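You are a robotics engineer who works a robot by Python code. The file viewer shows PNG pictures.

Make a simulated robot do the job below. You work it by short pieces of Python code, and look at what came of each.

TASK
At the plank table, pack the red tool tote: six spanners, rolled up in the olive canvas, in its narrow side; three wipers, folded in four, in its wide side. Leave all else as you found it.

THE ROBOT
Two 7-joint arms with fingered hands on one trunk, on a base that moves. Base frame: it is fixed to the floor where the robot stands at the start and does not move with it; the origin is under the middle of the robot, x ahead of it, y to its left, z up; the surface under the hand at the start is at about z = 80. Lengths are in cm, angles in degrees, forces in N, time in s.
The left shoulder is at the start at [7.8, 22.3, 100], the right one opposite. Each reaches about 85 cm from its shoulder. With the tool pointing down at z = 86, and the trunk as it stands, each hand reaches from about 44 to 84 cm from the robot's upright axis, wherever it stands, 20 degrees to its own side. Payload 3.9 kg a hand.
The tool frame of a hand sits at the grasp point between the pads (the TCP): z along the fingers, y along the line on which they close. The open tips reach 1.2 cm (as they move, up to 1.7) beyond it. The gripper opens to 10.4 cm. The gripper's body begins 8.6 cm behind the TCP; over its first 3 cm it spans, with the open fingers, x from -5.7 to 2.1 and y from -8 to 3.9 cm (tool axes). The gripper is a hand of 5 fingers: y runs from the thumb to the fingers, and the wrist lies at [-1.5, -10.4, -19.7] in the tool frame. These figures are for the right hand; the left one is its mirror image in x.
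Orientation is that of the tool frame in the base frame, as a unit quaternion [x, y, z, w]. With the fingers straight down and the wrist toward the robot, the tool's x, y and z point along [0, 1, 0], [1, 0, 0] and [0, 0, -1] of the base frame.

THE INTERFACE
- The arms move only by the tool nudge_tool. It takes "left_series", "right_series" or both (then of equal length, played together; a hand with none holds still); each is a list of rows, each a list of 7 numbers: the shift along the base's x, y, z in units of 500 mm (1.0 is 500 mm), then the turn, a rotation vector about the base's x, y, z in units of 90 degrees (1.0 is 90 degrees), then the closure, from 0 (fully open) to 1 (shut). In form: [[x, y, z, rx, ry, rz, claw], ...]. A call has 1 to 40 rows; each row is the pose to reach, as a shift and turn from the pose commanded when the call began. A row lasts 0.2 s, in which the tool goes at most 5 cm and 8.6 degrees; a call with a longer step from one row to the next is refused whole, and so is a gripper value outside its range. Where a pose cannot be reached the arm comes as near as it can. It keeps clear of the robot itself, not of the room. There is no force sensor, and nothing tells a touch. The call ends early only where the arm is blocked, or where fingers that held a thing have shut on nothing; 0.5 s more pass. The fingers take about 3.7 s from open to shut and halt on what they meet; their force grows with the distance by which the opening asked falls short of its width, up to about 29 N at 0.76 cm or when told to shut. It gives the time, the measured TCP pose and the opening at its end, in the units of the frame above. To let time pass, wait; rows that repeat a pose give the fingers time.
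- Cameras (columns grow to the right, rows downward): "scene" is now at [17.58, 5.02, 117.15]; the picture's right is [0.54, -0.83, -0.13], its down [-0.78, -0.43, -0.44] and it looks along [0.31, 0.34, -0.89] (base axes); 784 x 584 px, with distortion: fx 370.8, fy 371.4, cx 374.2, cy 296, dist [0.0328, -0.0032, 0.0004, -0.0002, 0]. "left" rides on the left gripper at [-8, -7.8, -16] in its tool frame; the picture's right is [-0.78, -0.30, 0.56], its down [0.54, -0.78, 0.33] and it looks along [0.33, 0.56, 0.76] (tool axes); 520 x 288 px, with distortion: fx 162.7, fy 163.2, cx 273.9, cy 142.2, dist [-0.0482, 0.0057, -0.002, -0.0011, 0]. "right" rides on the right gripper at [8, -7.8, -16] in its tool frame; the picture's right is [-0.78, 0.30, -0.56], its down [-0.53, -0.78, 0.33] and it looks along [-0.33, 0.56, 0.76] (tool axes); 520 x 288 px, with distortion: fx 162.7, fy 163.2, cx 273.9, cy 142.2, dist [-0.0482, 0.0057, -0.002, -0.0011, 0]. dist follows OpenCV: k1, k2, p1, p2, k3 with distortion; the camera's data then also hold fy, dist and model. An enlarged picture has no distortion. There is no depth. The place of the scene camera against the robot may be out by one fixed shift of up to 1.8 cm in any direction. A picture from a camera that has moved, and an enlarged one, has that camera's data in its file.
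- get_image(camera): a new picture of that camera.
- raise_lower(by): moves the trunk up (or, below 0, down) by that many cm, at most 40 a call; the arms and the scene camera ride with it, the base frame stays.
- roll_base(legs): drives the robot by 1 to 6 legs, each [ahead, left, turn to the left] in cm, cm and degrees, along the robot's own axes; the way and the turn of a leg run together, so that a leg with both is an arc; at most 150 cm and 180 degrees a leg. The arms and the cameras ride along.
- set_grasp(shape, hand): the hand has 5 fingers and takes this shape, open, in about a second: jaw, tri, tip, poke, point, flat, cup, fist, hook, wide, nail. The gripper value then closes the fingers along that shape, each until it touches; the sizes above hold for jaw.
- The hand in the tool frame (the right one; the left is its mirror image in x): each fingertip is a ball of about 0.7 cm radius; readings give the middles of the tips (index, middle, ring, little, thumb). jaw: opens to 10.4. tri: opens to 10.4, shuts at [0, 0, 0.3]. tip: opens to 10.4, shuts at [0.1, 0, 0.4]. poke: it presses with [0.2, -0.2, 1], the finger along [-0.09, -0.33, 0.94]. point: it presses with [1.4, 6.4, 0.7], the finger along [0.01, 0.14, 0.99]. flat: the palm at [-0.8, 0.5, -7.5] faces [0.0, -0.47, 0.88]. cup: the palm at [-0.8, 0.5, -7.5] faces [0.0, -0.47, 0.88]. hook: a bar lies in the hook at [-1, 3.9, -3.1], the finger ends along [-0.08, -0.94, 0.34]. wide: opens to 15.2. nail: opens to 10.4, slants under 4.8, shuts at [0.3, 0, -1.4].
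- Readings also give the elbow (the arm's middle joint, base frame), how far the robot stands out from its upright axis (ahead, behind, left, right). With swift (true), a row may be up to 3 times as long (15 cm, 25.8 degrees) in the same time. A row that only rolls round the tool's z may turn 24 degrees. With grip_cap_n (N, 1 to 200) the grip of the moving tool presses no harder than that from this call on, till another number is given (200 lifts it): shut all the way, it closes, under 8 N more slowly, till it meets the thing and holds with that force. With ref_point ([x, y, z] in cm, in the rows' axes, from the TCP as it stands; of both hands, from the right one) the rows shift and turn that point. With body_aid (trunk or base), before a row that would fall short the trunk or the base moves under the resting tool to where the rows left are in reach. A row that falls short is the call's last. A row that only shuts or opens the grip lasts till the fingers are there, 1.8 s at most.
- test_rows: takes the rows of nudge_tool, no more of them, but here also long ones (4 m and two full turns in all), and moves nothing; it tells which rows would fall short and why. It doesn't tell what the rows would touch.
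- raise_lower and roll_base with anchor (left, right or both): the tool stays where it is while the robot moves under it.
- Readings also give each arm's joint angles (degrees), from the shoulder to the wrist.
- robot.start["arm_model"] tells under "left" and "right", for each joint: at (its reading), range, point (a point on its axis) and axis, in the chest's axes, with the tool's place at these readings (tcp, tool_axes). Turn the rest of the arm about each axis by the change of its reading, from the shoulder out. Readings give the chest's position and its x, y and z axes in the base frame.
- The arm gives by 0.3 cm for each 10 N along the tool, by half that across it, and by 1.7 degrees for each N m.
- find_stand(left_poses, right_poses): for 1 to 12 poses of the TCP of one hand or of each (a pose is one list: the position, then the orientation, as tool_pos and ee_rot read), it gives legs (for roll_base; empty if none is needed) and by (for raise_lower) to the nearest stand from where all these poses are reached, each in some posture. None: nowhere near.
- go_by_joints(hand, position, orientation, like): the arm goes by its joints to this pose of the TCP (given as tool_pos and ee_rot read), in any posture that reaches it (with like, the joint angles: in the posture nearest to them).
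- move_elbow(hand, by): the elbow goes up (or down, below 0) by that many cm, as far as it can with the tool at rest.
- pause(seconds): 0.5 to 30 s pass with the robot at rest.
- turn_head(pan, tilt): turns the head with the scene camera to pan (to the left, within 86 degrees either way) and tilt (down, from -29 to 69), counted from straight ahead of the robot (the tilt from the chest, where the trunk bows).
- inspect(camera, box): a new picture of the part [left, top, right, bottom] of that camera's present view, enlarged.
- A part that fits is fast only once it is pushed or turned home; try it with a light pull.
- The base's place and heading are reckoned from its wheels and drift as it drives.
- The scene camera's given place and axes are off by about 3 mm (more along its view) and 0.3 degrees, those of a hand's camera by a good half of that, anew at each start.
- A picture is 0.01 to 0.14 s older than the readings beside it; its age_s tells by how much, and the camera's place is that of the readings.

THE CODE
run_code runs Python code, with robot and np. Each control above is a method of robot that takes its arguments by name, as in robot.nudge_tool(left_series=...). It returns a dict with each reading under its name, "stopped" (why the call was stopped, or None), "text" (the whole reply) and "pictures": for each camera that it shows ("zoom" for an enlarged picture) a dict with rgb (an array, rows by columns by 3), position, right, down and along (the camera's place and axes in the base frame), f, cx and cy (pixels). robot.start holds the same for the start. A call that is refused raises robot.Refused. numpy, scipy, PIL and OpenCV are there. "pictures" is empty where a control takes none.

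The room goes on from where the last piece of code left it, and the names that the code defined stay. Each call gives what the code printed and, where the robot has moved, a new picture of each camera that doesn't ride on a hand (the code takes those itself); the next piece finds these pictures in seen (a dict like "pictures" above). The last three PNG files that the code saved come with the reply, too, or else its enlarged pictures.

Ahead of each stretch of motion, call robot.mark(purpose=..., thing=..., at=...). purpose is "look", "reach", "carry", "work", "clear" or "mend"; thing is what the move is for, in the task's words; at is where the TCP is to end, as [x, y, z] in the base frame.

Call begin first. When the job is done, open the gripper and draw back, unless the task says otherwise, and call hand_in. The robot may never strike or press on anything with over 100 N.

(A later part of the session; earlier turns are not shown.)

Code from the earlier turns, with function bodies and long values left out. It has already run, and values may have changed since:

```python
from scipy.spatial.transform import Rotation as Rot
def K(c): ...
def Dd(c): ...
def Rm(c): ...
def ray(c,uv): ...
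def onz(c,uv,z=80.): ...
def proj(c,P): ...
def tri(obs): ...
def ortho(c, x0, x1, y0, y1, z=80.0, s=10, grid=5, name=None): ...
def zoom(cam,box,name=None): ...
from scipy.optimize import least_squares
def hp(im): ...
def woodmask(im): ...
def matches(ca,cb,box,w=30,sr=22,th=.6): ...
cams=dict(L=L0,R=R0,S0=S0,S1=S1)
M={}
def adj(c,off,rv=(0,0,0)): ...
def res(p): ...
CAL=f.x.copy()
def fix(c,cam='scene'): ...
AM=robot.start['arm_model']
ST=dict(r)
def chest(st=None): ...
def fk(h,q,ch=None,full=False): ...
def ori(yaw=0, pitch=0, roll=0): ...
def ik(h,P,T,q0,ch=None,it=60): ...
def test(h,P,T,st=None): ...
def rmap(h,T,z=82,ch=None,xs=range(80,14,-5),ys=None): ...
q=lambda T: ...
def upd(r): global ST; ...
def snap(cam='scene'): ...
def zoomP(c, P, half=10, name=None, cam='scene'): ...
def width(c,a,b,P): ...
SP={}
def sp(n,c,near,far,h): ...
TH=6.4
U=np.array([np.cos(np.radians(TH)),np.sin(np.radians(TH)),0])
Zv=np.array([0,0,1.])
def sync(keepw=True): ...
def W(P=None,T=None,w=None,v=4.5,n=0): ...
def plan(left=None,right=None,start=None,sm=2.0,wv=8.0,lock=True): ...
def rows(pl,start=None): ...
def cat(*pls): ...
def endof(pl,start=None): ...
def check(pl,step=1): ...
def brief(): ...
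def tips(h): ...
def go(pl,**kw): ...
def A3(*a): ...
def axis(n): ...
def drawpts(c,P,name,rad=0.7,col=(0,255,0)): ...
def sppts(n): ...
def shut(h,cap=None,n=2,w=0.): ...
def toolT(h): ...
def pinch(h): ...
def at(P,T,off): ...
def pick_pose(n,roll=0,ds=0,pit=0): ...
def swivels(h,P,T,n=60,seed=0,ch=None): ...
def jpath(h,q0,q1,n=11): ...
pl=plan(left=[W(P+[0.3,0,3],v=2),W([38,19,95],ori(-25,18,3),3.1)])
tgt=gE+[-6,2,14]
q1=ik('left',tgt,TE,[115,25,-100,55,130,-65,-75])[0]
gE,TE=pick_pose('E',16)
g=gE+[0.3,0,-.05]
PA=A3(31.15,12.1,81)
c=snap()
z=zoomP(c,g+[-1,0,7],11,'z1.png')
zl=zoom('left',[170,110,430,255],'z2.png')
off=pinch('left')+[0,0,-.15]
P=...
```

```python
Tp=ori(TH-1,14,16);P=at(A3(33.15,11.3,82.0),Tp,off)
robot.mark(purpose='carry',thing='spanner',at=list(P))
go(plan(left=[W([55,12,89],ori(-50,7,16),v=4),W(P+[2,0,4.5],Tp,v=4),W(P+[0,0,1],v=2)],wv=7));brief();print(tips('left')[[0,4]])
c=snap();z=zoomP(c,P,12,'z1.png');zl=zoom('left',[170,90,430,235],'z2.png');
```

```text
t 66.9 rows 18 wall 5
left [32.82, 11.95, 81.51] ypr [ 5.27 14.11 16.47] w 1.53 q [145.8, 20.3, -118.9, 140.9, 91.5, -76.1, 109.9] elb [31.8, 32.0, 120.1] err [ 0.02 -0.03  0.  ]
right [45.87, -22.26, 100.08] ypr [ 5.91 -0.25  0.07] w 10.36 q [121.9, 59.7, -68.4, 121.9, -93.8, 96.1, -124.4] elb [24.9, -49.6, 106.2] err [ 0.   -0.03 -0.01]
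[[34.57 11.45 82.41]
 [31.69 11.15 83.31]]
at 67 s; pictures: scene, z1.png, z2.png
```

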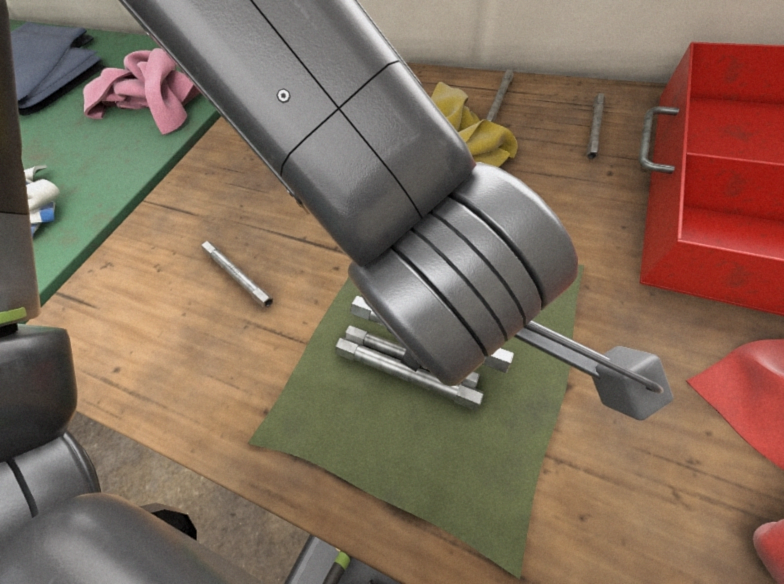

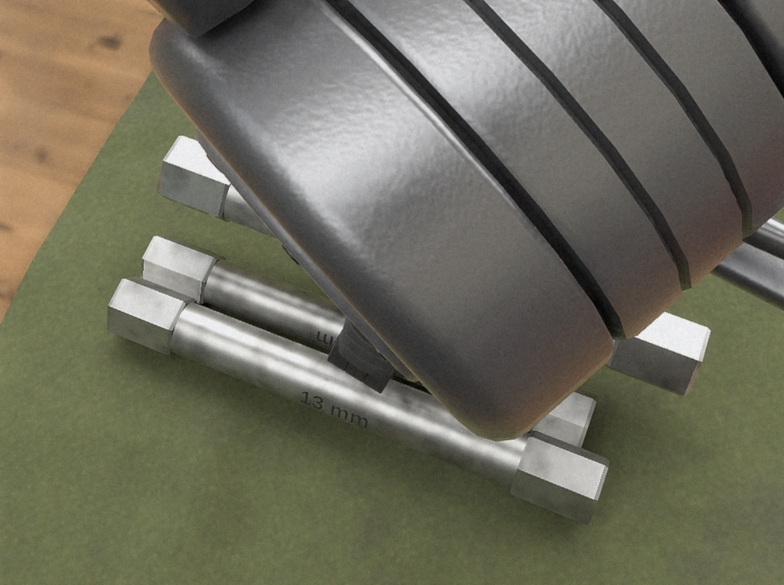

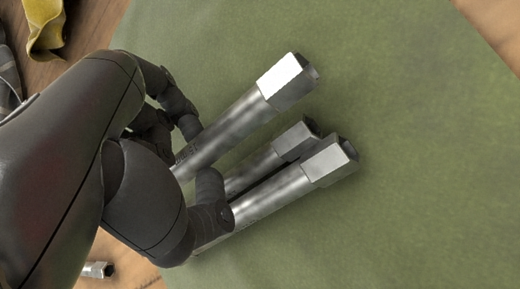

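```python
def letgo(h,P,w,n=2,v=.7):
    pl=plan(**{h:[W(P,v=v)]},sm=1);pl[h]+=[[pl[h][-1][0],pl[h][-1][1],w]]*n;go(pl)
letgo('left',P+[0,0,.1],2.75);print(tips('left')[[0,4]],ST['left_tool_pos'],P)
SP['D']['c']=A3(74.7,19.08,80.65)
gD,TD=pick_pose('D',16)
robot.mark(purpose='reach',thing='spanner',at=list(gD))
pl=plan(left=[W(P+[0.3,0,3],v=2),W([52,15,90],ori(-42,7,16),2.5),W(gD+[-3,0,8],TD),W(gD+[0,0,3.5],v=3)]);check(cat(pl,plan(left=[W(gD)],start=endof(pl))));go(pl);brief()
c=snap();z=zoomP(c,[31,11,81],12,'z1.png');zl=zoom('left',[170,110,430,255]);drawpts(zl,sppts('D'),'z2.png',.6)
```

```text
t 69.1 rows 5 wall 6
[[35.2  11.55 81.34]
 [31.11 11.16 82.5 ]] [32.84, 11.95, 80.63] [32.8  11.98 80.51]
rows 20 step 1 | every row is in reach
t 73.7 rows 17 wall 4
left [75.35, 19.13, 82.88] ypr [-83.12   0.29  16.26] w 2.66 q [106.7, 18.1, -91.8, 25.0, 126.0, -70.6, -87.2] elb [39.5, 30.6, 101.4] err [ 0.06 -0.02  0.05]
right [45.87, -22.23, 100.09] ypr [ 5.91 -0.25  0.07] w 10.36 q [121.9, 59.8, -68.3, 122.1, -93.7, 96.1, -124.3] elb [24.8, -49.7, 106.2] err [0. 0. 0.]
at 74 s; pictures: scene, z1.png, z2.png
```

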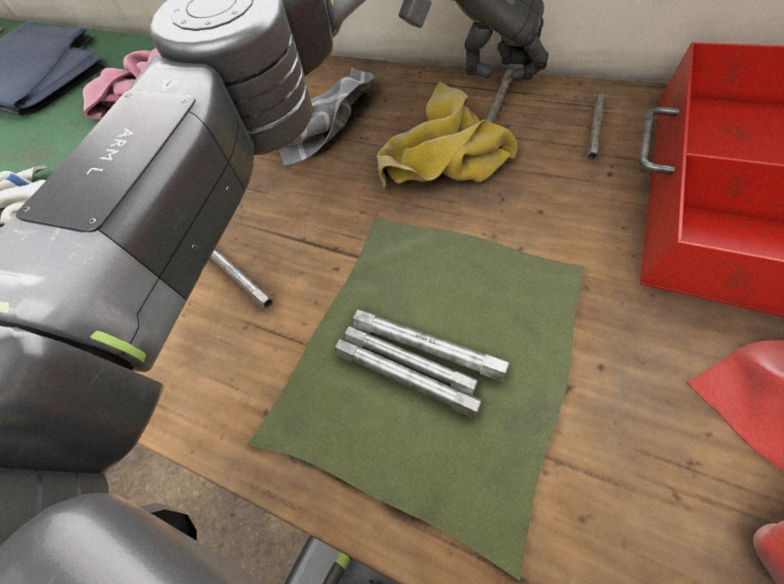

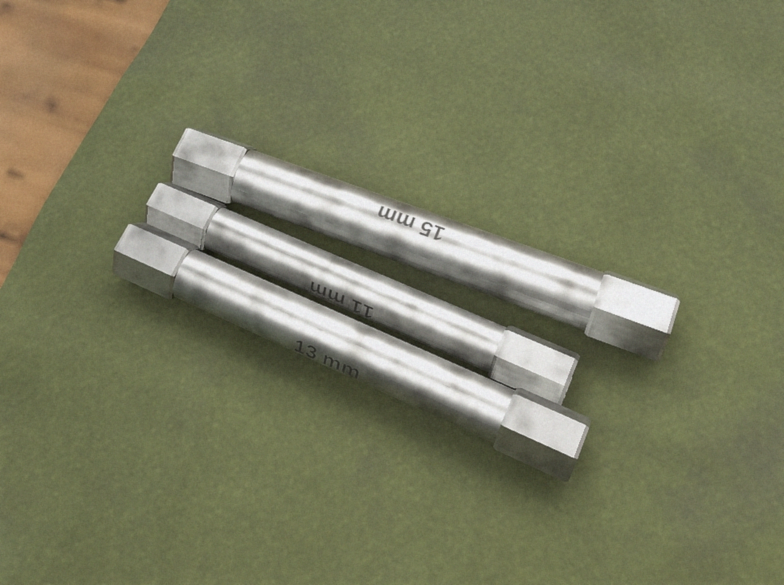

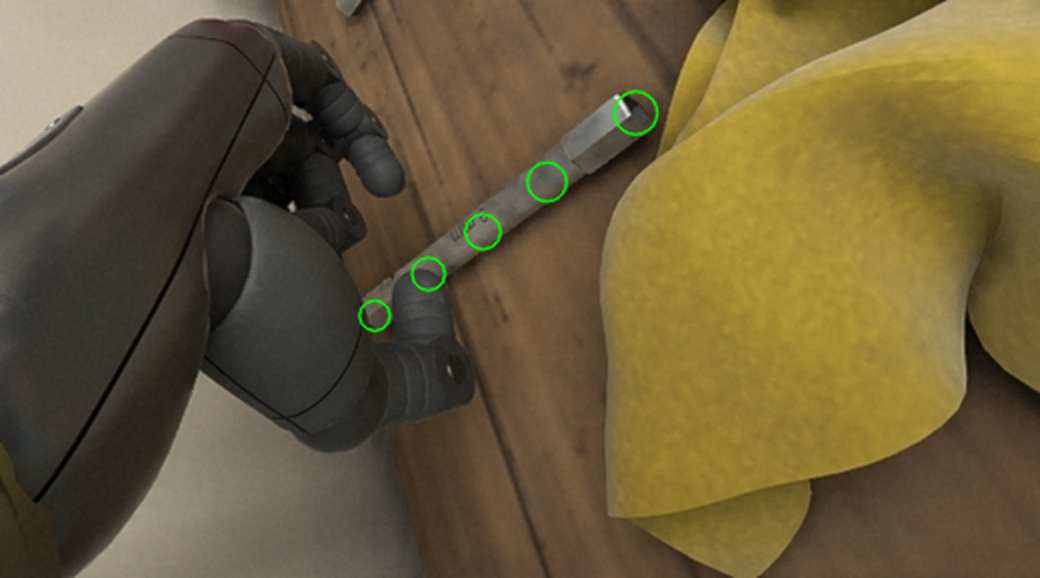

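```python
g=gD+[0.1,-0.05,-.12]
go(plan(left=[W(g+[0,0,1],v=2),W(g,v=.8)],sm=1.5));print(tips('left')[[0,4]])
shut('left',6,1);print(ST['left_grip_width'],ST['left_fingertips'])
robot.mark(purpose='carry',thing='spanner',at=[31.7,12,82])
go(plan(left=[W(g+[0,0,1.6],v=.8),W(g+[-1.5,-.5,6.5],v=2)]));brief();print(ST['left_fingertips'])
c=snap();z=zoomP(c,g+[-1,0,7],11,'z1.png');zl=zoom('left',[170,110,430,255],'z2.png');ortho(c,20,45,-5,28,z=81,s=25,name='o0.png');
```

```text
t 75.0 rows 5 wall 1
[[75.03 17.02 80.75]
 [74.6  21.18 80.84]]
t 76.6 rows 1 wall 2
1.2 [[-0.26, 1.29, -1.46], [0.84, -0.29, -5.15], [2.58, -0.72, -6.01], [3.55, -0.81, -6.62], [-0.31, -1.44, -1.52]]
t 78.5 rows 7 wall 3
left [73.89, 18.65, 85.72] ypr [-83.12   0.3   16.15] w 0.87 q [110.6, 23.4, -95.4, 36.7, 127.4, -68.2, -80.6] elb [38.5, 33.5, 103.4] err [-0.    0.05  0.01]
right [45.89, -22.22, 100.07] ypr [ 5.91 -0.09  0.08] w 10.36 q [121.8, 59.8, -68.4, 122.2, -93.8, 96.1, -124.3] elb [24.8, -49.7, 106.2] err [ 0.02  0.01 -0.02]
[[-0.41, 1.12, -1.43], [0.82, -0.37, -5.69], [2.46, -0.45, -6.26], [3.74, -0.58, -7.0], [-0.31, -1.3, -1.46]]
at 79 s; pictures: scene, z1.png, z2.png, o0.png
```

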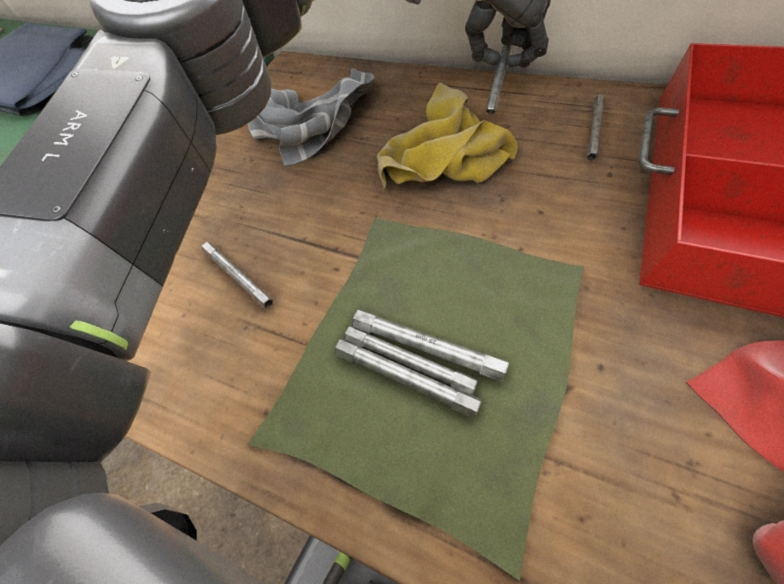

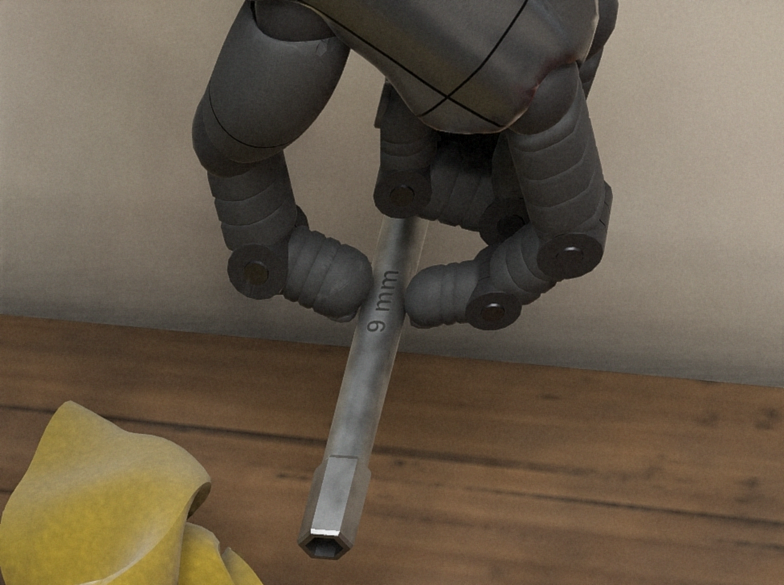

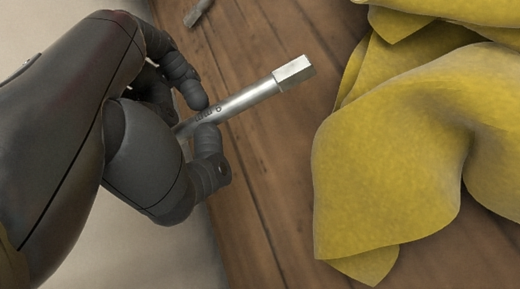

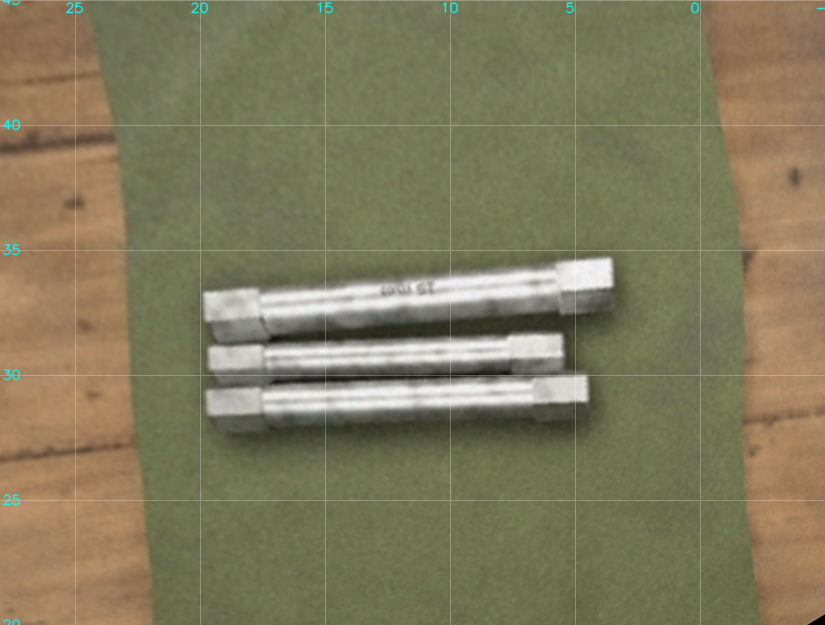

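```python
off=pinch('left')+[0,0,-.05]
Tp=ori(3.5,16,16);P=at(A3(31.75,10.9,83.05),Tp,off)
pl=plan(left=[W([55,14,89.5],ori(-45,8,16),v=4),W(P+[2,0,4],Tp,v=4),W(P+[0,0,.8],v=2)],wv=7)
t=check(cat(pl,plan(left=[W(P)],start=endof(pl))))
assert 'every row' in t['text']
robot.mark(purpose='carry',thing='spanner',at=list(P))
go(pl);brief();print(tips('left')[[0,4]])
c=snap();z=zoomP(c,P,12,'z1.png');zl=zoom('left',[170,90,430,235],'z2.png');
```

```text
rows 20 step 1 | every row is in reach
t 83.1 rows 17 wall 14
left [31.38, 11.63, 82.57] ypr [ 3.62 16.09 16.12] w 0.76 q [149.3, 20.1, -118.3, 141.8, 96.1, -73.3, 107.2] elb [30.5, 31.9, 121.6] err [-0.04 -0.01  0.03]
right [45.87, -22.27, 100.08] ypr [ 5.91 -0.25  0.07] w 10.36 q [121.7, 59.7, -68.4, 121.9, -93.8, 96.0, -124.4] elb [24.8, -49.6, 106.2] err [ 0.   -0.04 -0.01]
[[32.75 10.98 83.48]
 [30.44 10.9  84.16]]
at 83 s; pictures: scene, z1.png, z2.png
```

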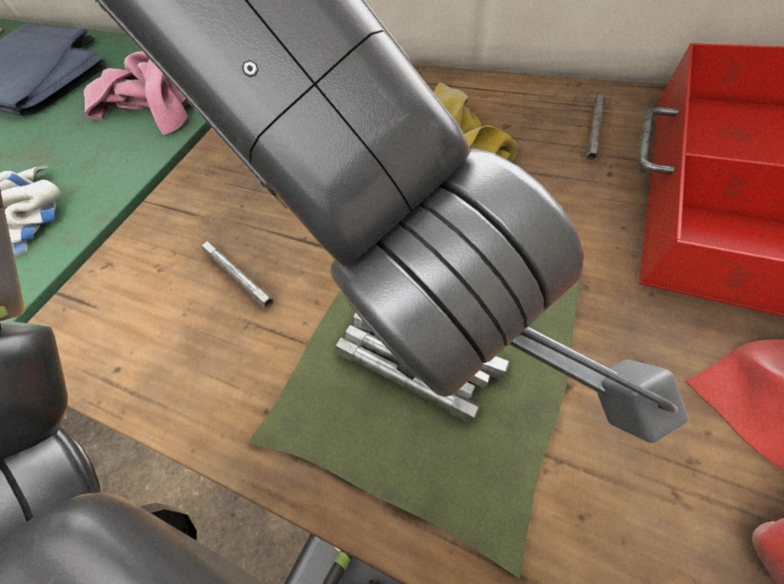

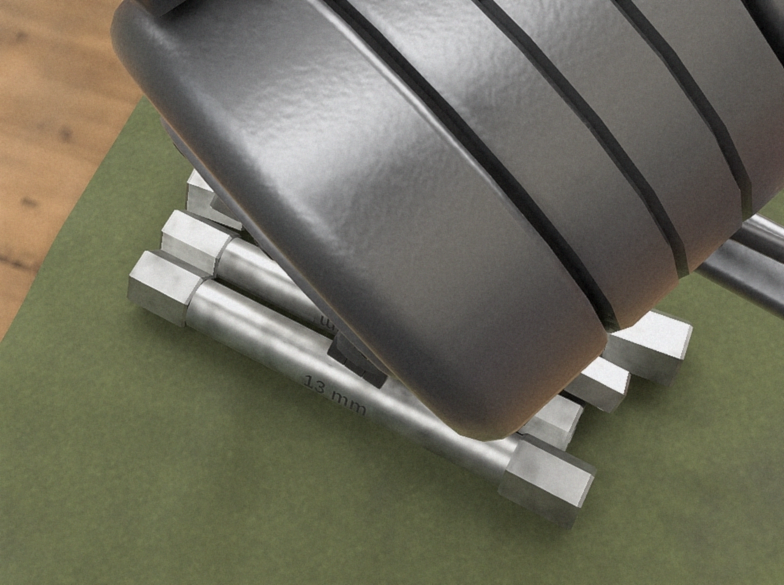

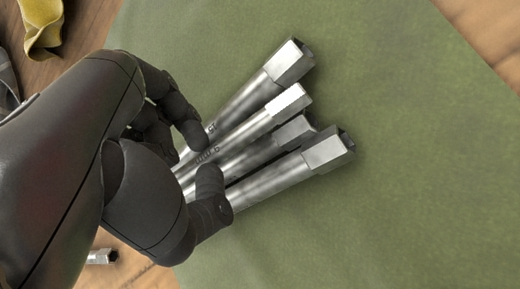

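```python
print('D end',tri([(z,(628,372)),(zl,(298,84))]),tri([(z,(623,394)),(zl,(305,95))]))
print('E end',tri([(z,(692,326)),(zl,(292,37))]),'C',tri([(z,(594,468)),(zl,(337,137))]))
ortho(c,20,45,-5,28,z=81,s=25,name='o0.png');ortho(zl,20,45,-5,28,z=81,s=25,name='o1.png');
```

```text
D end (array([32.08,  4.63, 82.  ]), [0.056459207477658514, 0.05645920747766297]) (array([31.31,  4.53, 82.34]), [0.03794392775576702, 0.03794392775577127])
E end (array([34.35,  3.53, 81.73]), [0.010600452854618024, 0.010600452854628063]) C (array([28.87,  4.4 , 82.56]), [0.1517995264269666, 0.15179952642697683])
at 83 s; pictures: o0.png, o1.png
```

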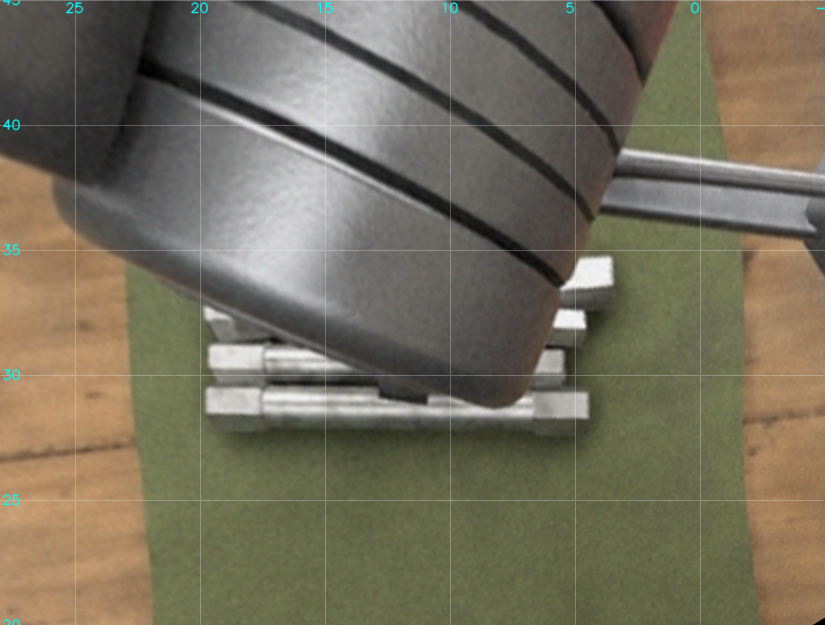

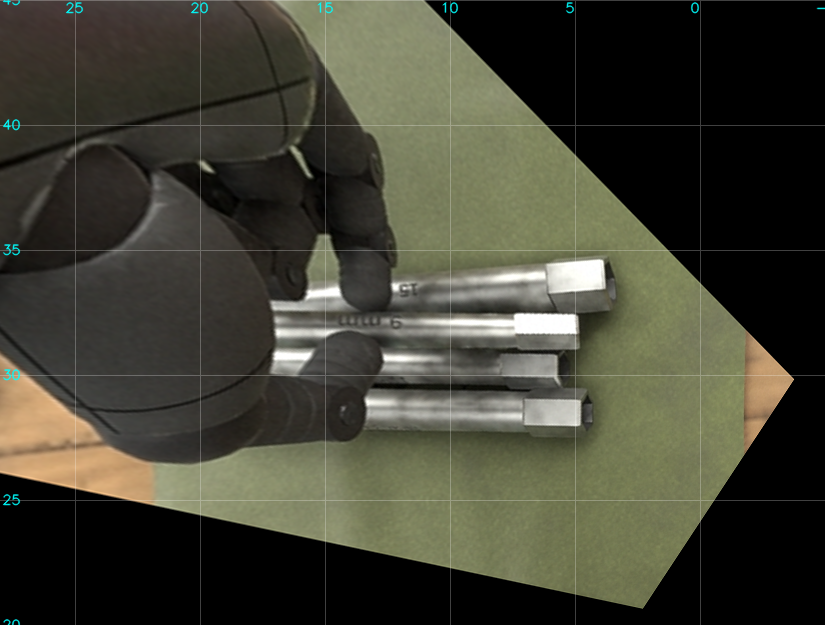

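```python
Tp2=ori(2.5,18,10);P2=at(A3(31.65,10.9,83.1),Tp2,off)
pl=plan(left=[W(P2,Tp2,v=.7)],sm=1);pl['left']+=[[pl['left'][-1][0],pl['left'][-1][1],2.2]]*2;check(pl);go(pl)
SP['F']['c']=A3(72.75,4.8,80.6)
for ro in (12,16):
    gF,TF=pick_pose('F',ro)
    pl=plan(left=[W(P2+[0.3,0,3],v=2),W([52,9,90],ori(-42,7,14),2.4),W(gF+[-3,0,8],TF),W(gF+[0,0,3.5],v=3)]);t=check(cat(pl,plan(left=[W(gF-[0,0,.2])],start=endof(pl))))
    if 'every row' in t['text']: break
assert 'every row' in t['text']
robot.mark(purpose='reach',thing='spanner',at=list(gF))
go(pl);brief()
c=snap();z=zoomP(c,[31,11,81],12,'z1.png');zl=zoom('left',[170,110,430,255]);drawpts(zl,sppts('F'),'z2.png',.6)
```

```text
rows 5 step 1 | every row is in reach
t 85.4 rows 5 wall 14
rows 20 step 1 | every row is in reach
t 90.0 rows 17 wall 7
left [73.26, 4.88, 82.83] ypr [-80.18   0.1   12.22] w 2.5 q [107.5, 10.1, -93.2, 35.7, 120.5, -62.0, -65.1] elb [40.4, 26.1, 101.8] err [ 0.02 -0.    0.04]
right [45.87, -22.27, 100.08] ypr [ 5.91 -0.25  0.07] w 10.36 q [121.9, 59.7, -68.3, 122.1, -93.7, 96.2, -124.3] elb [24.8, -49.7, 106.2] err [ 0.   -0.04 -0.01]
at 90 s; pictures: scene, z1.png, z2.png
```

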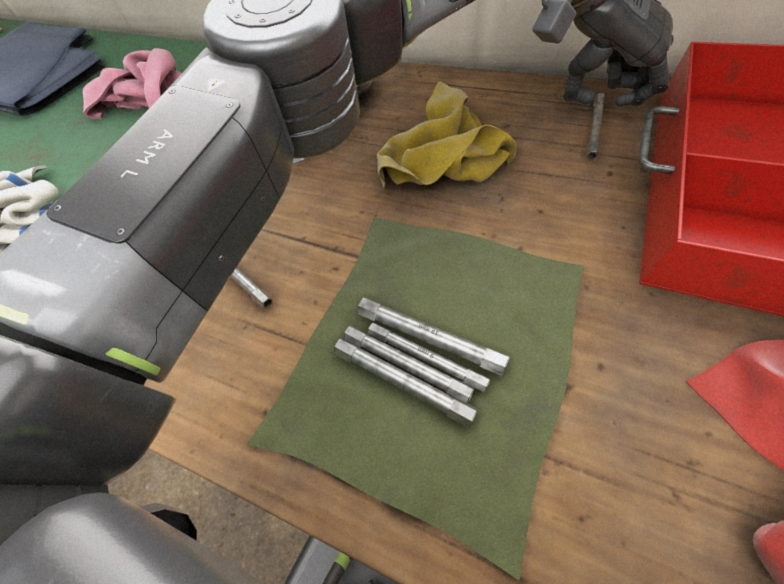

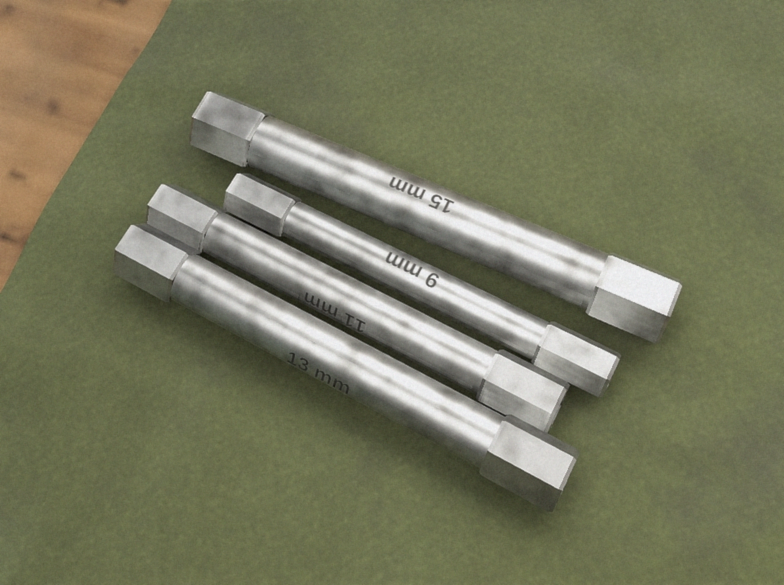

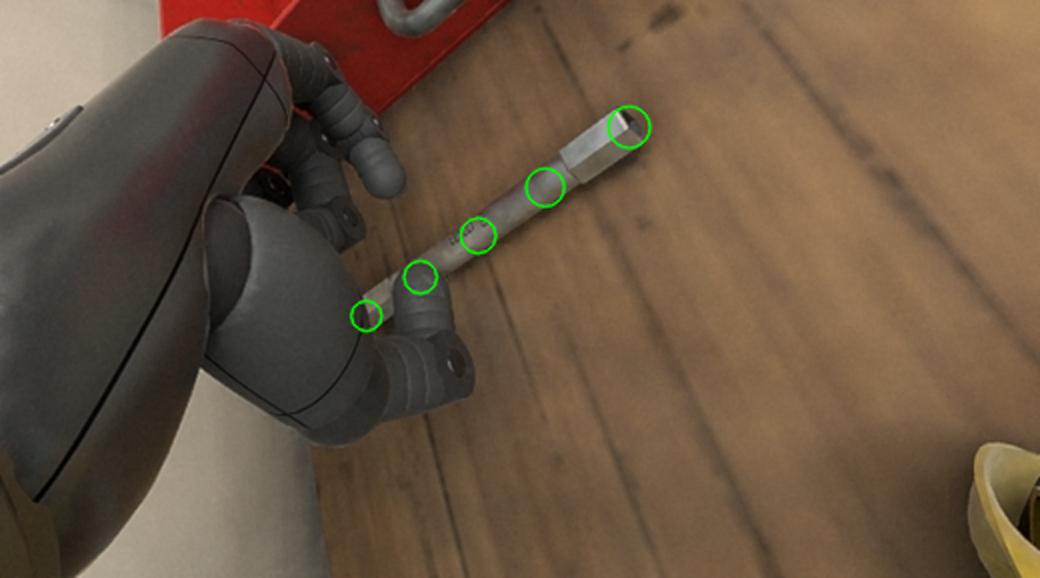

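```python
z=zoomP(c,[72,1,85],8,'z1.png');zl=zoom('left',[180,60,340,150],'z2.png');print(tips('left'))
```

```text
[[73.13  2.99 84.07]
 [73.14  5.18 87.64]
 [74.27  5.76 88.77]
 [75.38  6.09 89.72]
 [72.51  6.64 84.28]]
at 90 s; pictures: z1.png, z2.png
```

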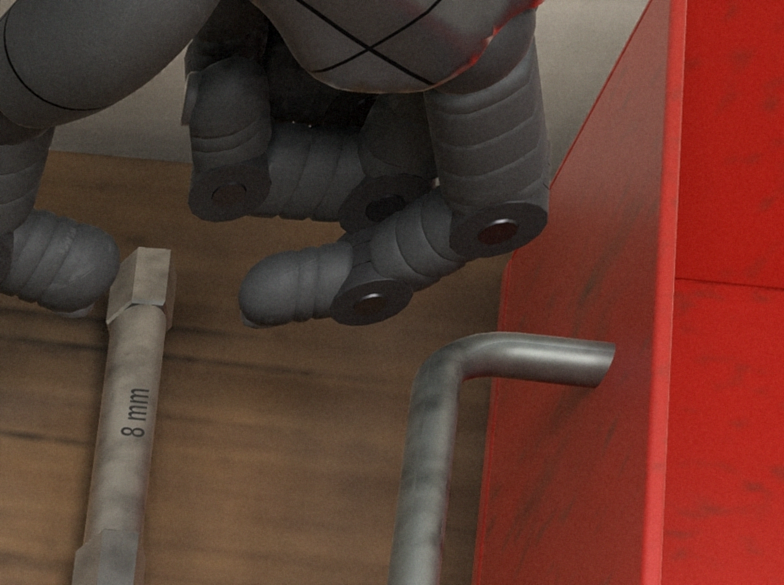

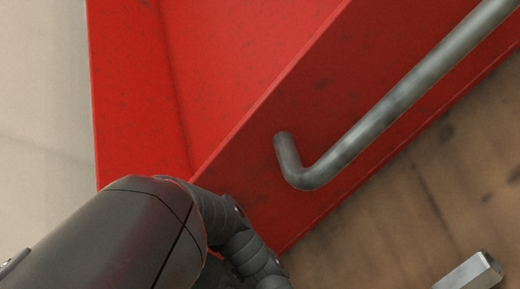

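```python
print('handle root',tri([(z,(607,365)),(zl,(280,135))]),'bend',tri([(z,(445,362)),(zl,(298,181))]))
def onplane(c,uv,P0,n):
    d=ray(c,uv);p=np.array(c['position']);return np.squeeze(p+d*(((np.array(P0)-p)@n)/(d@n))[:,None])
T=toolT('left');Q=onplane(z,[(500,226),(548,215),(372,298),(275,287),(540,60)],tips('left')[0],T[:,0]);print(Q,(Q-ST['left_tool_pos'])@T)
```

```text
handle root (array([70.5 , -2.83, 85.3 ]), [0.08916389863473492, 0.08916389863473603]) bend (array([70.05, -0.27, 85.22]), [0.2243036751346799, 0.22430367513470817])
[[73.28 -0.18 85.87]
 [73.33 -0.87 86.19]
 [73.43  1.34 83.96]
 [73.1   3.16 84.05]
 [72.36  0.63 89.42]] [[-0.18  4.99 -3.16]
 [-0.18  5.67 -3.49]
 [-0.18  3.51 -1.2 ]
 [-0.18  1.66 -1.29]
 [-0.18  4.03 -6.79]]
at 90 s; pictures: none, as the robot has not moved
```

```python
g=gF+[0.2,0.05,-.12]
go(plan(left=[W(g+[0,0,1],v=2),W(g,v=.8)],sm=1.5));print(tips('left')[[0,4]])
shut('left',6,1);print(ST['left_grip_width'],ST['left_fingertips'])
robot.mark(purpose='carry',thing='spanner',at=[29.5,11,82])
go(plan(left=[W(g+[0,0,1.6],v=.8),W(g+[-1,2,7],v=2)]));brief();print(ST['left_fingertips'])
c=snap();z=zoomP(c,g+[-2,2,7],11,'z1.png');zl=zoom('left',[170,110,430,255],'z2.png');ortho(c,20,45,-5,28,z=81,s=25,name='o0.png');
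```

```text
t 91.2 rows 5 wall 1
[[73.24  2.95 80.75]
 [72.72  6.67 80.86]]
t 92.8 rows 1 wall 2
0.97 [[-0.42, 1.14, -1.44], [0.87, -0.43, -5.18], [2.53, -0.65, -6.02], [3.58, -0.83, -6.66], [-0.29, -1.33, -1.6]]
t 94.9 rows 7 wall 3
left [72.48, 6.9, 86.21] ypr [-80.2   -0.01  12.21] w 0.68 q [110.4, 14.3, -92.6, 40.6, 120.2, -64.2, -62.9] elb [39.8, 28.4, 103.6] err [ 0.04 -0.03  0.04]
right [45.88, -22.27, 100.08] ypr [ 5.91 -0.25  0.07] w 10.36 q [121.7, 59.8, -68.4, 122.2, -93.8, 96.0, -124.3] elb [24.8, -49.7, 106.3] err [ 0.01 -0.04 -0.01]
[[-0.34, 0.94, -1.39], [0.87, -0.26, -5.62], [2.53, -0.51, -6.35], [3.67, -0.59, -6.95], [-0.31, -1.3, -1.47]]
at 95 s; pictures: scene, z1.png, z2.png, o0.png
```

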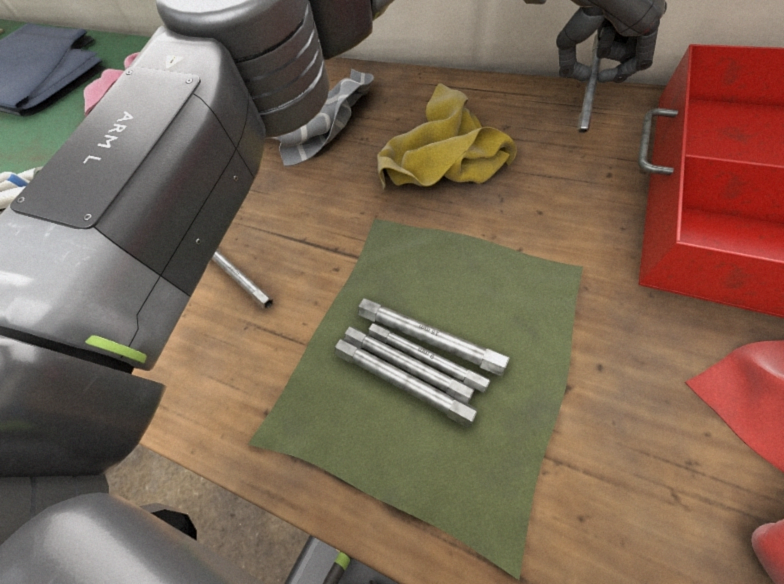

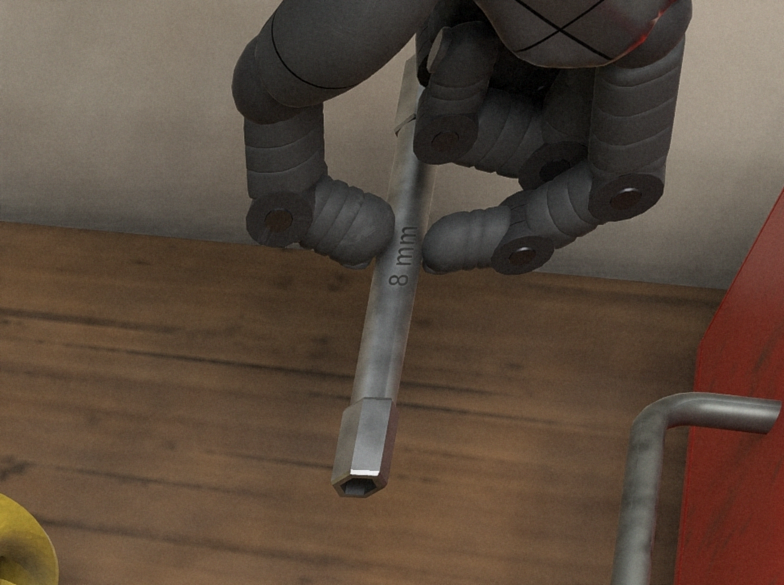

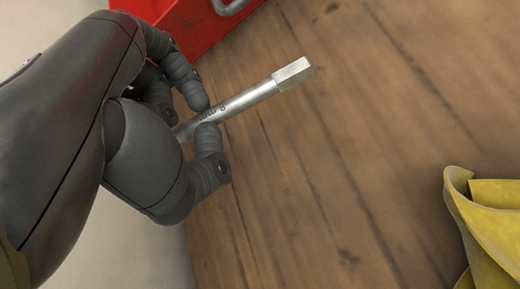

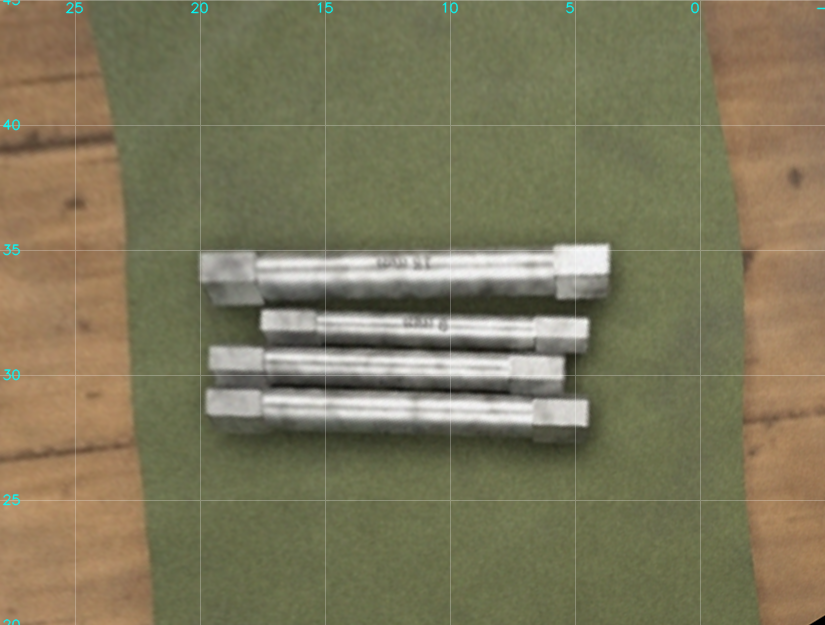

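```python
robot.mark(purpose='carry',thing='spanner',at=[29.5,11,82])
r=upd(robot.raise_lower(by=13));sync();print(r['text'])
```

```text
t: 96.1
left_tool_pos: [72.57, 6.87, 91.01]
left_ee_rot: [0.991, 0.084, 0.105, -0.009]
left_grip_width: 0.69
left_shape: nail
left_fingertips: [[-0.29, 0.92, -1.38], [0.91, -0.36, -5.38], [2.54, -0.66, -6.22], [3.51, -0.77, -6.68], [-0.27, -1.3, -1.55]]
left_joint angles: [104.2, 4.8, -91.4, 20.4, 122.9, -69.5, -73.1]
left_elbow: [38.3, 23.0, 108.5]
left hand out of reach, approached as far as the arm can: row 1
right_tool_pos: [45.96, -22.23, 104.97]
right_ee_rot: [0.67, 0.743, 0.002, -0.001]
right_grip_width: 10.36
right_shape: jaw
right_fingertips: [[0.6, 5.86, 0.32], [-1.06, 5.89, 0.36], [-2.84, 5.9, -0.03], [-4.23, 5.63, -1.94], [0.0, -5.92, 0.17]]
right_joint angles: [117.3, 58.8, -72.3, 119.1, -95.9, 92.7, -126.1]
right_elbow: [23.1, -49.3, 112.1]
trunk travel left (down, up): [-18.0, 21.1]
robot x, y, heading: [0.28, -0.13, -0.2]
stands out: [77.0, 42.0, 29.0, 57.0]
chest position: [1.98, -0.11, 106.23]
chest axes: [[0.9868, 0.0002, -0.1621], [-0.0001, 1.0, 0.0011], [0.1621, -0.001, 0.9868]]
head pan, tilt: [30.0, 47.0]
at 96 s; pictures: scene
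```

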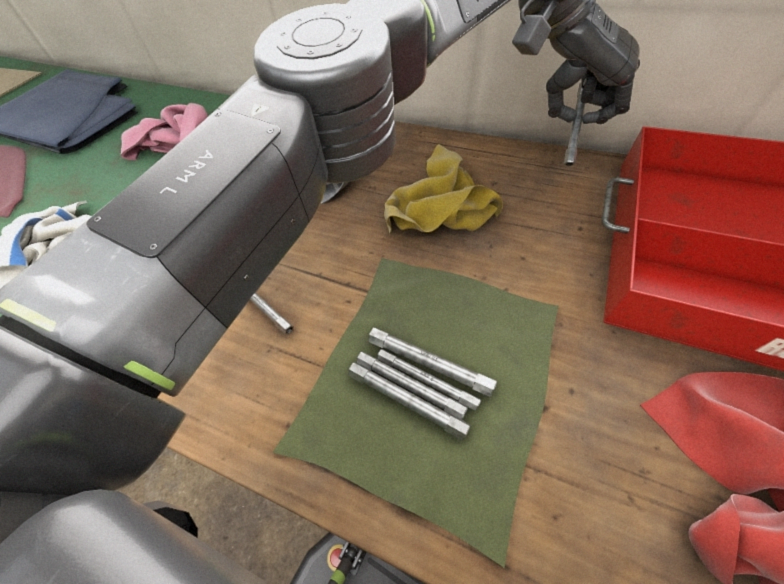

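```python
def chest_at(x,y,hd,up=0):
    cp,cR=chest();bx,by,bh=ST['robot x, y, heading']
    R0_=Rot.from_euler('z',bh,degrees=True).as_matrix();R1=Rot.from_euler('z',hd,degrees=True).as_matrix()
    lp=R0_.T@(cp-A3(bx,by,0));lR=R0_.T@cR
    if up:
        tilt=np.degrees(np.arcsin(lR[0,2]));dt=min(tilt,up*.93)
        lR=Rot.from_euler('y',-dt,degrees=True).as_matrix()@lR;lp=lp+A3(-dt*.45,0,up+dt*.1)
    return R1@lp+A3(x,y,0),R1@lR
def margin(h,P,T,ch,n=14):
    rg=np.array(AM[h]['range']);best=-99;bq=None
    for q_,e in swivels(h,P,T,n=n,ch=ch):
        if e[2]<90: continue
        m=min((q_-rg[:,0]).min(),(rg[:,1]-q_).min())
        if m>best:best,bq=m,q_
    return round(best)
poses=[('left',[18.5,19.5,81.2],ori(TH-10)),('right',[20.5,1,81.2],ori(TH+10)),('left',[36,21,82],ori(TH-10,40)),('left',[46,22,81.2],ori(TH-10)),('right',[48,3,81.2],ori(TH+10)),('left',[25,20,82],ori(TH-10,-25)),('left',[31,36.3,79.3],ori(-14)),('right',[57.5,-22,84],ori(TH)),('right',[31,11,82],ori(TH))]
for up in(0,10):
  for back in(15,20,25):
    ch=chest_at(-back,9.8-(18.4+back)*.112,TH,up)
    print(up,back,[margin(h,P,T,ch) for h,P,T in poses])
```

```text
code9:35: RuntimeWarning: divide by zero encountered in scalar divide
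  dq*=min(1,15/abs(dq).max());q=np.clip(q+dq,rg[:,0]+2,rg[:,1]-2)
0 15 [-99, -99, 28, 2, 2, -99, 26, 42, 6]
0 20 [6, 6, 21, 32, 38, -99, 37, 42, 2]
0 25 [8, 8, 9, 26, 28, 13, 49, -99, 12]
10 15 [13, 14, 18, 40, 42, 19, 43, 39, 9]
10 20 [22, 22, -99, 32, 34, 27, 55, -99, 27]
10 25 [32, 32, -99, -99, -99, 36, 66, -99, 25]
at 96 s; pictures: none, as the robot has not moved
```

```python
r=upd(robot.roll_base(legs=[[-16.4,6.8,6.6]]));sync();print(r['stopped'],ST['robot x, y, heading'],ST['t']);brief()
pl=plan(left=[W([36,12,89],ori(-2,6,0),v=4)],wv=7);t=check(pl)
if 'every row' in t['text']:
    go(pl)
    r=upd(robot.raise_lower(by=10,anchor='left'));sync();print(r['text'])
```

```text
None [-16.68, 5.84, 6.6] 98.3
left [54.55, 21.48, 91.11] ypr [-73.45   0.08  12.19] w 0.69 q [104.2, 4.6, -91.3, 20.0, 122.9, -69.6, -73.4] elb [18.6, 33.3, 108.5] err [0. 0. 0.]
right [31.59, -10.68, 105.0] ypr [12.66 -0.18  0.14] w 10.36 q [117.3, 58.9, -72.2, 119.1, -96.0, 92.7, -126.2] elb [12.1, -40.3, 112.0] err [0. 0. 0.]
rows 13 step 1 | every row is in reach
t 101.2 rows 13 wall 4
t: 103.4
left_tool_pos: [35.89, 11.98, 88.91]
left_ee_rot: [0.718, 0.694, -0.036, -0.039]
left_grip_width: 0.66
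left_shape: nail
left_fingertips: [[-0.4, 0.9, -1.42], [0.89, -0.37, -5.37], [2.54, -0.66, -6.22], [3.51, -0.77, -6.68], [-0.31, -1.33, -1.36]]
left_joint angles: [113.5, 7.5, -130.7, 90.7, 75.9, -44.3, 84.7]
left_elbow: [13.5, 34.8, 126.6]
right_tool_pos: [31.6, -10.71, 114.91]
right_ee_rot: [0.625, 0.781, 0.002, 0.0]
right_grip_width: 10.36
right_shape: jaw
right_fingertips: [[0.6, 5.86, 0.32], [-1.06, 5.89, 0.36], [-2.84, 5.9, -0.03], [-4.23, 5.63, -1.94], [0.0, -5.92, 0.17]]
right_joint angles: [97.3, 53.3, -58.8, 113.5, -103.6, 98.0, -130.8]
right_elbow: [12.0, -38.5, 119.0]
trunk travel left (down, up): [-28.0, 11.1]
robot x, y, heading: [-16.68, 5.84, 6.6]
stands out: [58.0, 38.0, 32.0, 55.0]
chest position: [-18.04, 5.63, 116.38]
chest axes: [[0.9916, 0.1195, -0.0492], [-0.1196, 0.9928, 0.0013], [0.049, 0.0046, 0.9988]]
head pan, tilt: [30.0, 47.0]
at 103 s; pictures: scene
```

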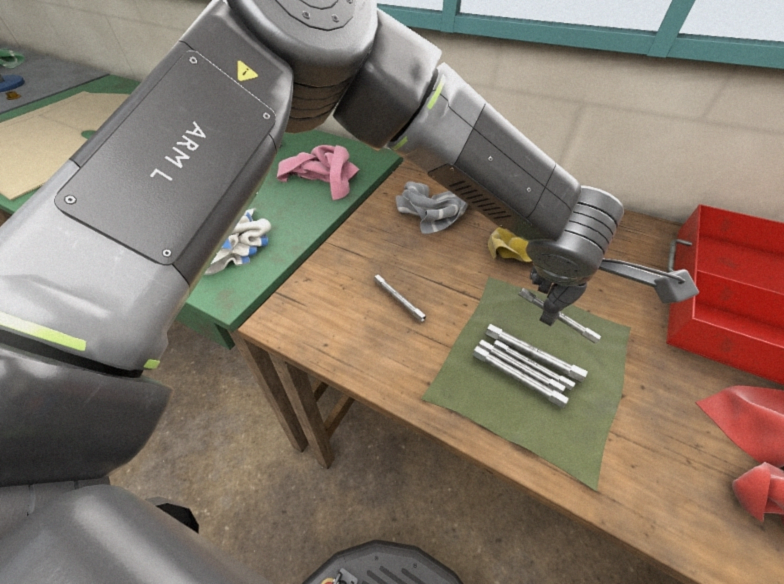

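```python
robot.mark(purpose='look',thing='olive canvas',at=ST['left_tool_pos'])
upd(robot.turn_head(pan=4,tilt=46))
def raw(cam): 
    c=dict(robot.get_image(camera=cam)['pictures'][cam]);c['hd']=ST['robot x, y, heading'][2];return c
def corr(c,cam,p):
    c=dict(c);R_=Rm(c);i={'scene':0,'left':6,'right':12}[cam]
    pos=np.array(c['position'],float)+p[i:i+3]@R_
    if cam=='scene': pos=pos+Rot.from_euler('z',c.get('hd',ST['robot x, y, heading'][2]),degrees=True).apply(p[18:21])
    R2=Rot.from_rotvec(np.radians(p[i+3:i+6])).as_matrix()@R_
    c['position']=pos;c['right'],c['down'],c['along']=R2;return c
DS=[]
for (a,b),m in M.items():
    nm=dict(L='left',R='right',S0='scene',S1='scene');DS.append((dict(cams[a],hd=-.2),nm[a],dict(cams[b],hd=-.2),nm[b],m))
PC_=np.zeros(22);PC_[18:21]=CAL[:3]
def addcal(box,pairs=(('left','scene'),('right','scene'),('left','right'))):
    cs={k:raw(k) for k in('scene','left','right')}
    for a,b in pairs:
        m=matches(corr(cs[a],a,PC_),corr(cs[b],b,PC_),box,sr=12,th=.65);print(a,b,len(m))
        if len(m)>3: DS.append((cs[a],a,cs[b],b,m))
def refit():
    global PC_
    sig=np.array([.25,.25,.4,.3,.3,.3]+[.15,.15,.2,.18,.18,.18]*2+[1.2]*3+[.08])
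    def res(p):
        o=[((onz(corr(ca,a,p),m[:,0],80+p[21])-onz(corr(cb,b,p),m[:,1],80+p[21]))[:,:2]/.15*min(1,np.sqrt(15/len(m)))).ravel() for ca,a,cb,b,m in DS]
        return np.concatenate(o+[p/sig])
    f=least_squares(res,PC_,loss='soft_l1');PC_=f.x;print(PC_)
    for ca,a,cb,b,m in DS: 
        d=(onz(corr(ca,a,PC_),m[:,0],80+PC_[21])-onz(corr(cb,b,PC_),m[:,1],80+PC_[21]))[:,:2];print(a,b,len(m),np.median(d,0),np.median(abs(d)).round(2))
addcal((12,88,-50,58));refit()
def fix(c,cam='scene'): return corr(c,cam,PC_)
_zoom=zoom
def hz(cam,box=(170,110,430,255),name=None): return fix(_zoom(cam,box,name),cam)
c=snap();z=zoomP(c,[33,11,82],22,'z1.png');ortho(z,12,55,-8,35,z=81,s=18,name='o0.png');zl=hz('left',name='z2.png')
```

```text
left scene 55
right scene 112
left right 93
[ 0.18 -0.   -0.   -0.12  0.16 -0.09 -0.01  0.04  0.08 -0.03 -0.15  0.05  0.07  0.02 -0.18 -0.04 -0.06 -0.08  0.24  0.29 -1.26 -0.01]
left right 25 [0.   0.03] 0.02
left scene 65 [-0. -0.] 0.03
right scene 38 [ 0.01 -0.  ] 0.03
right scene 29 [0.01 0.01] 0.04
scene scene 108 [ 0.   -0.02] 0.02
left scene 55 [0. 0.] 0.02
right scene 112 [ 0.01 -0.01] 0.03
left right 93 [ 0.01 -0.01] 0.03
at 105 s; pictures: scene, z1.png, o0.png, z2.png
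```

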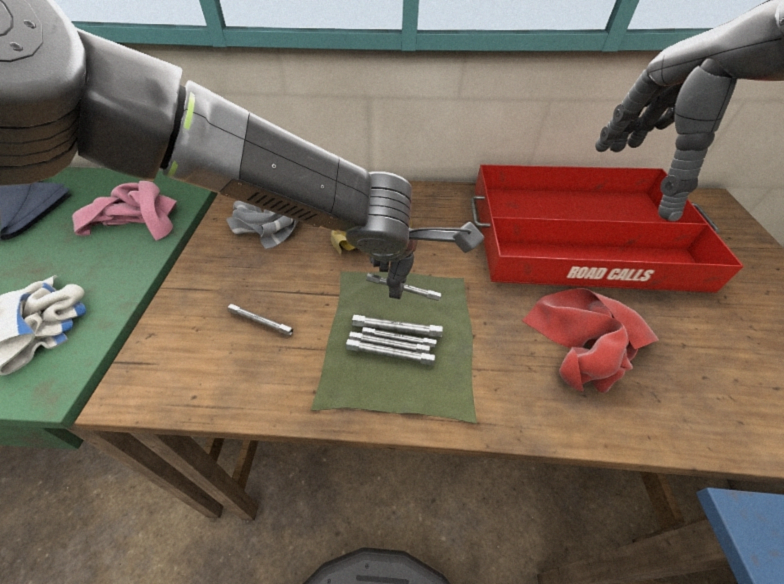

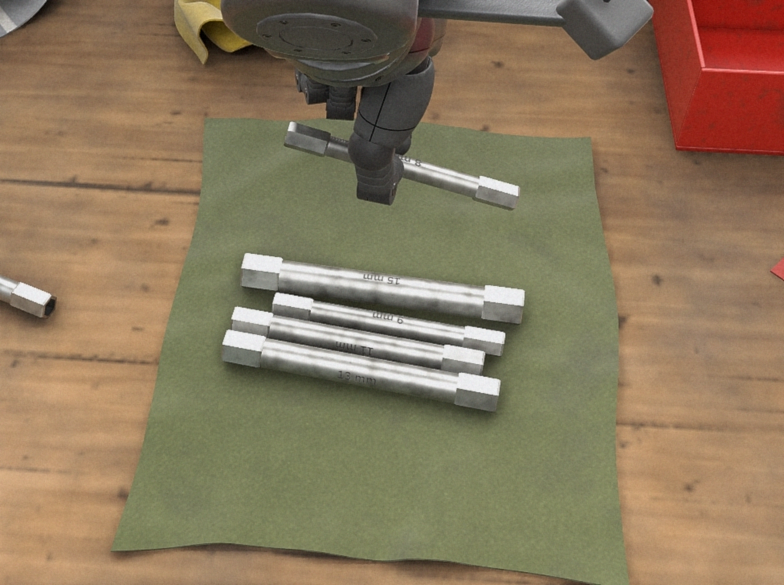

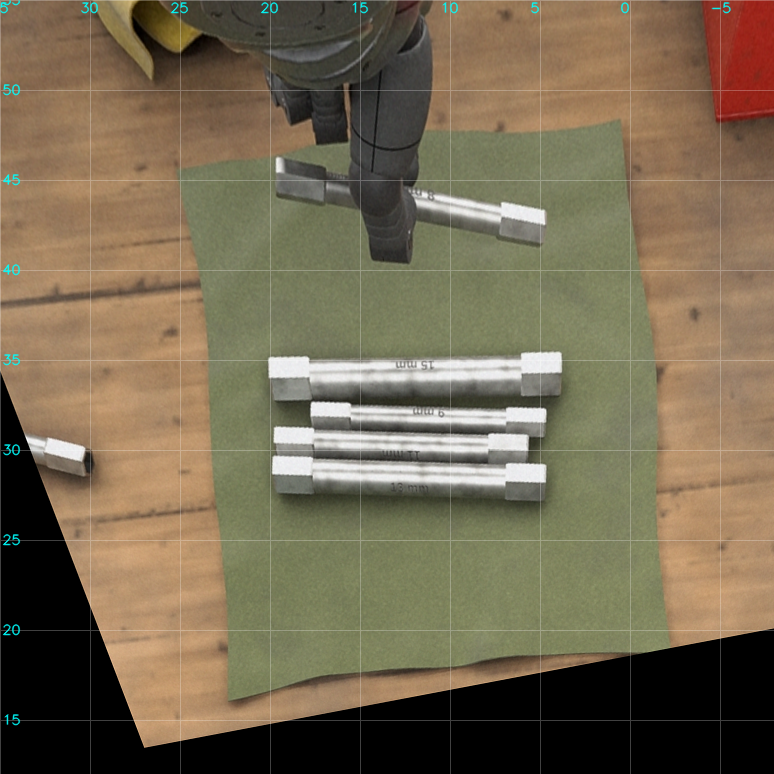

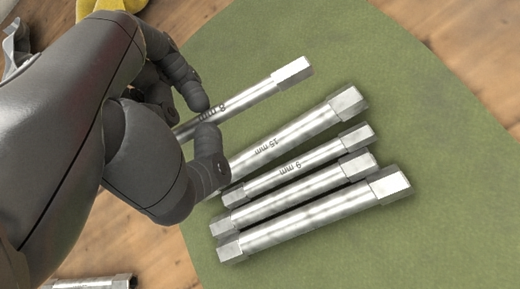

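```python
Pe,e=tri([(z,(518,198)),(zl,(309,66))]);T=toolT('left');print(Pe,e,T.T@(Pe-ST['left_tool_pos']),pinch('left'))
print(onz(z,[(224,350),(499,394)],81.02),onz(z,[(233,322),(484,362)],80.93))
print(onz(z,[(0,290),(50,306)],80.7), onz(c,[(230,308),(291,331)],80.7))
```

```text
[35.29  5.21 88.86] [0.06934501715044691, 0.0693450171504468] [-6.77 -0.34  0.17] [-0.35 -0.22 -1.39]
[[28.28 19.66 81.02]
 [28.27  4.64 81.02]] [[30.24 19.63 80.93]
 [30.19  5.61 80.93]]
[[30.1  33.39 80.7 ]
 [29.56 30.18 80.7 ]] [[32.67 43.26 80.7 ]
 [29.69 30.25 80.7 ]]
at 105 s; pictures: none, as the robot has not moved
```

```python
off=pinch('left')
Tp=ori(1,0,-12.5);P=at(A3(29.3,11.5,82.72),Tp,off)
robot.mark(purpose='carry',thing='spanner',at=list(P))
pl=plan(left=[W(P+[0.3,0,3],Tp,v=3),W(P+[0,0,1],v=1.5),W(P,v=.6)],wv=6);t=check(pl);assert 'every row' in t['text']
go(pl);print(tips('left')[[0,4]])
c=snap();z=zoomP(c,[31,11,82],12,'z1.png');zl=hz('left',name='z2.png')
```

```text
rows 8 step 1 | every row is in reach
t 107.2 rows 8 wall 5
[[30.41 11.58 82.81]
 [28.18 11.64 82.91]]
at 107 s; pictures: scene, z1.png, z2.png
```

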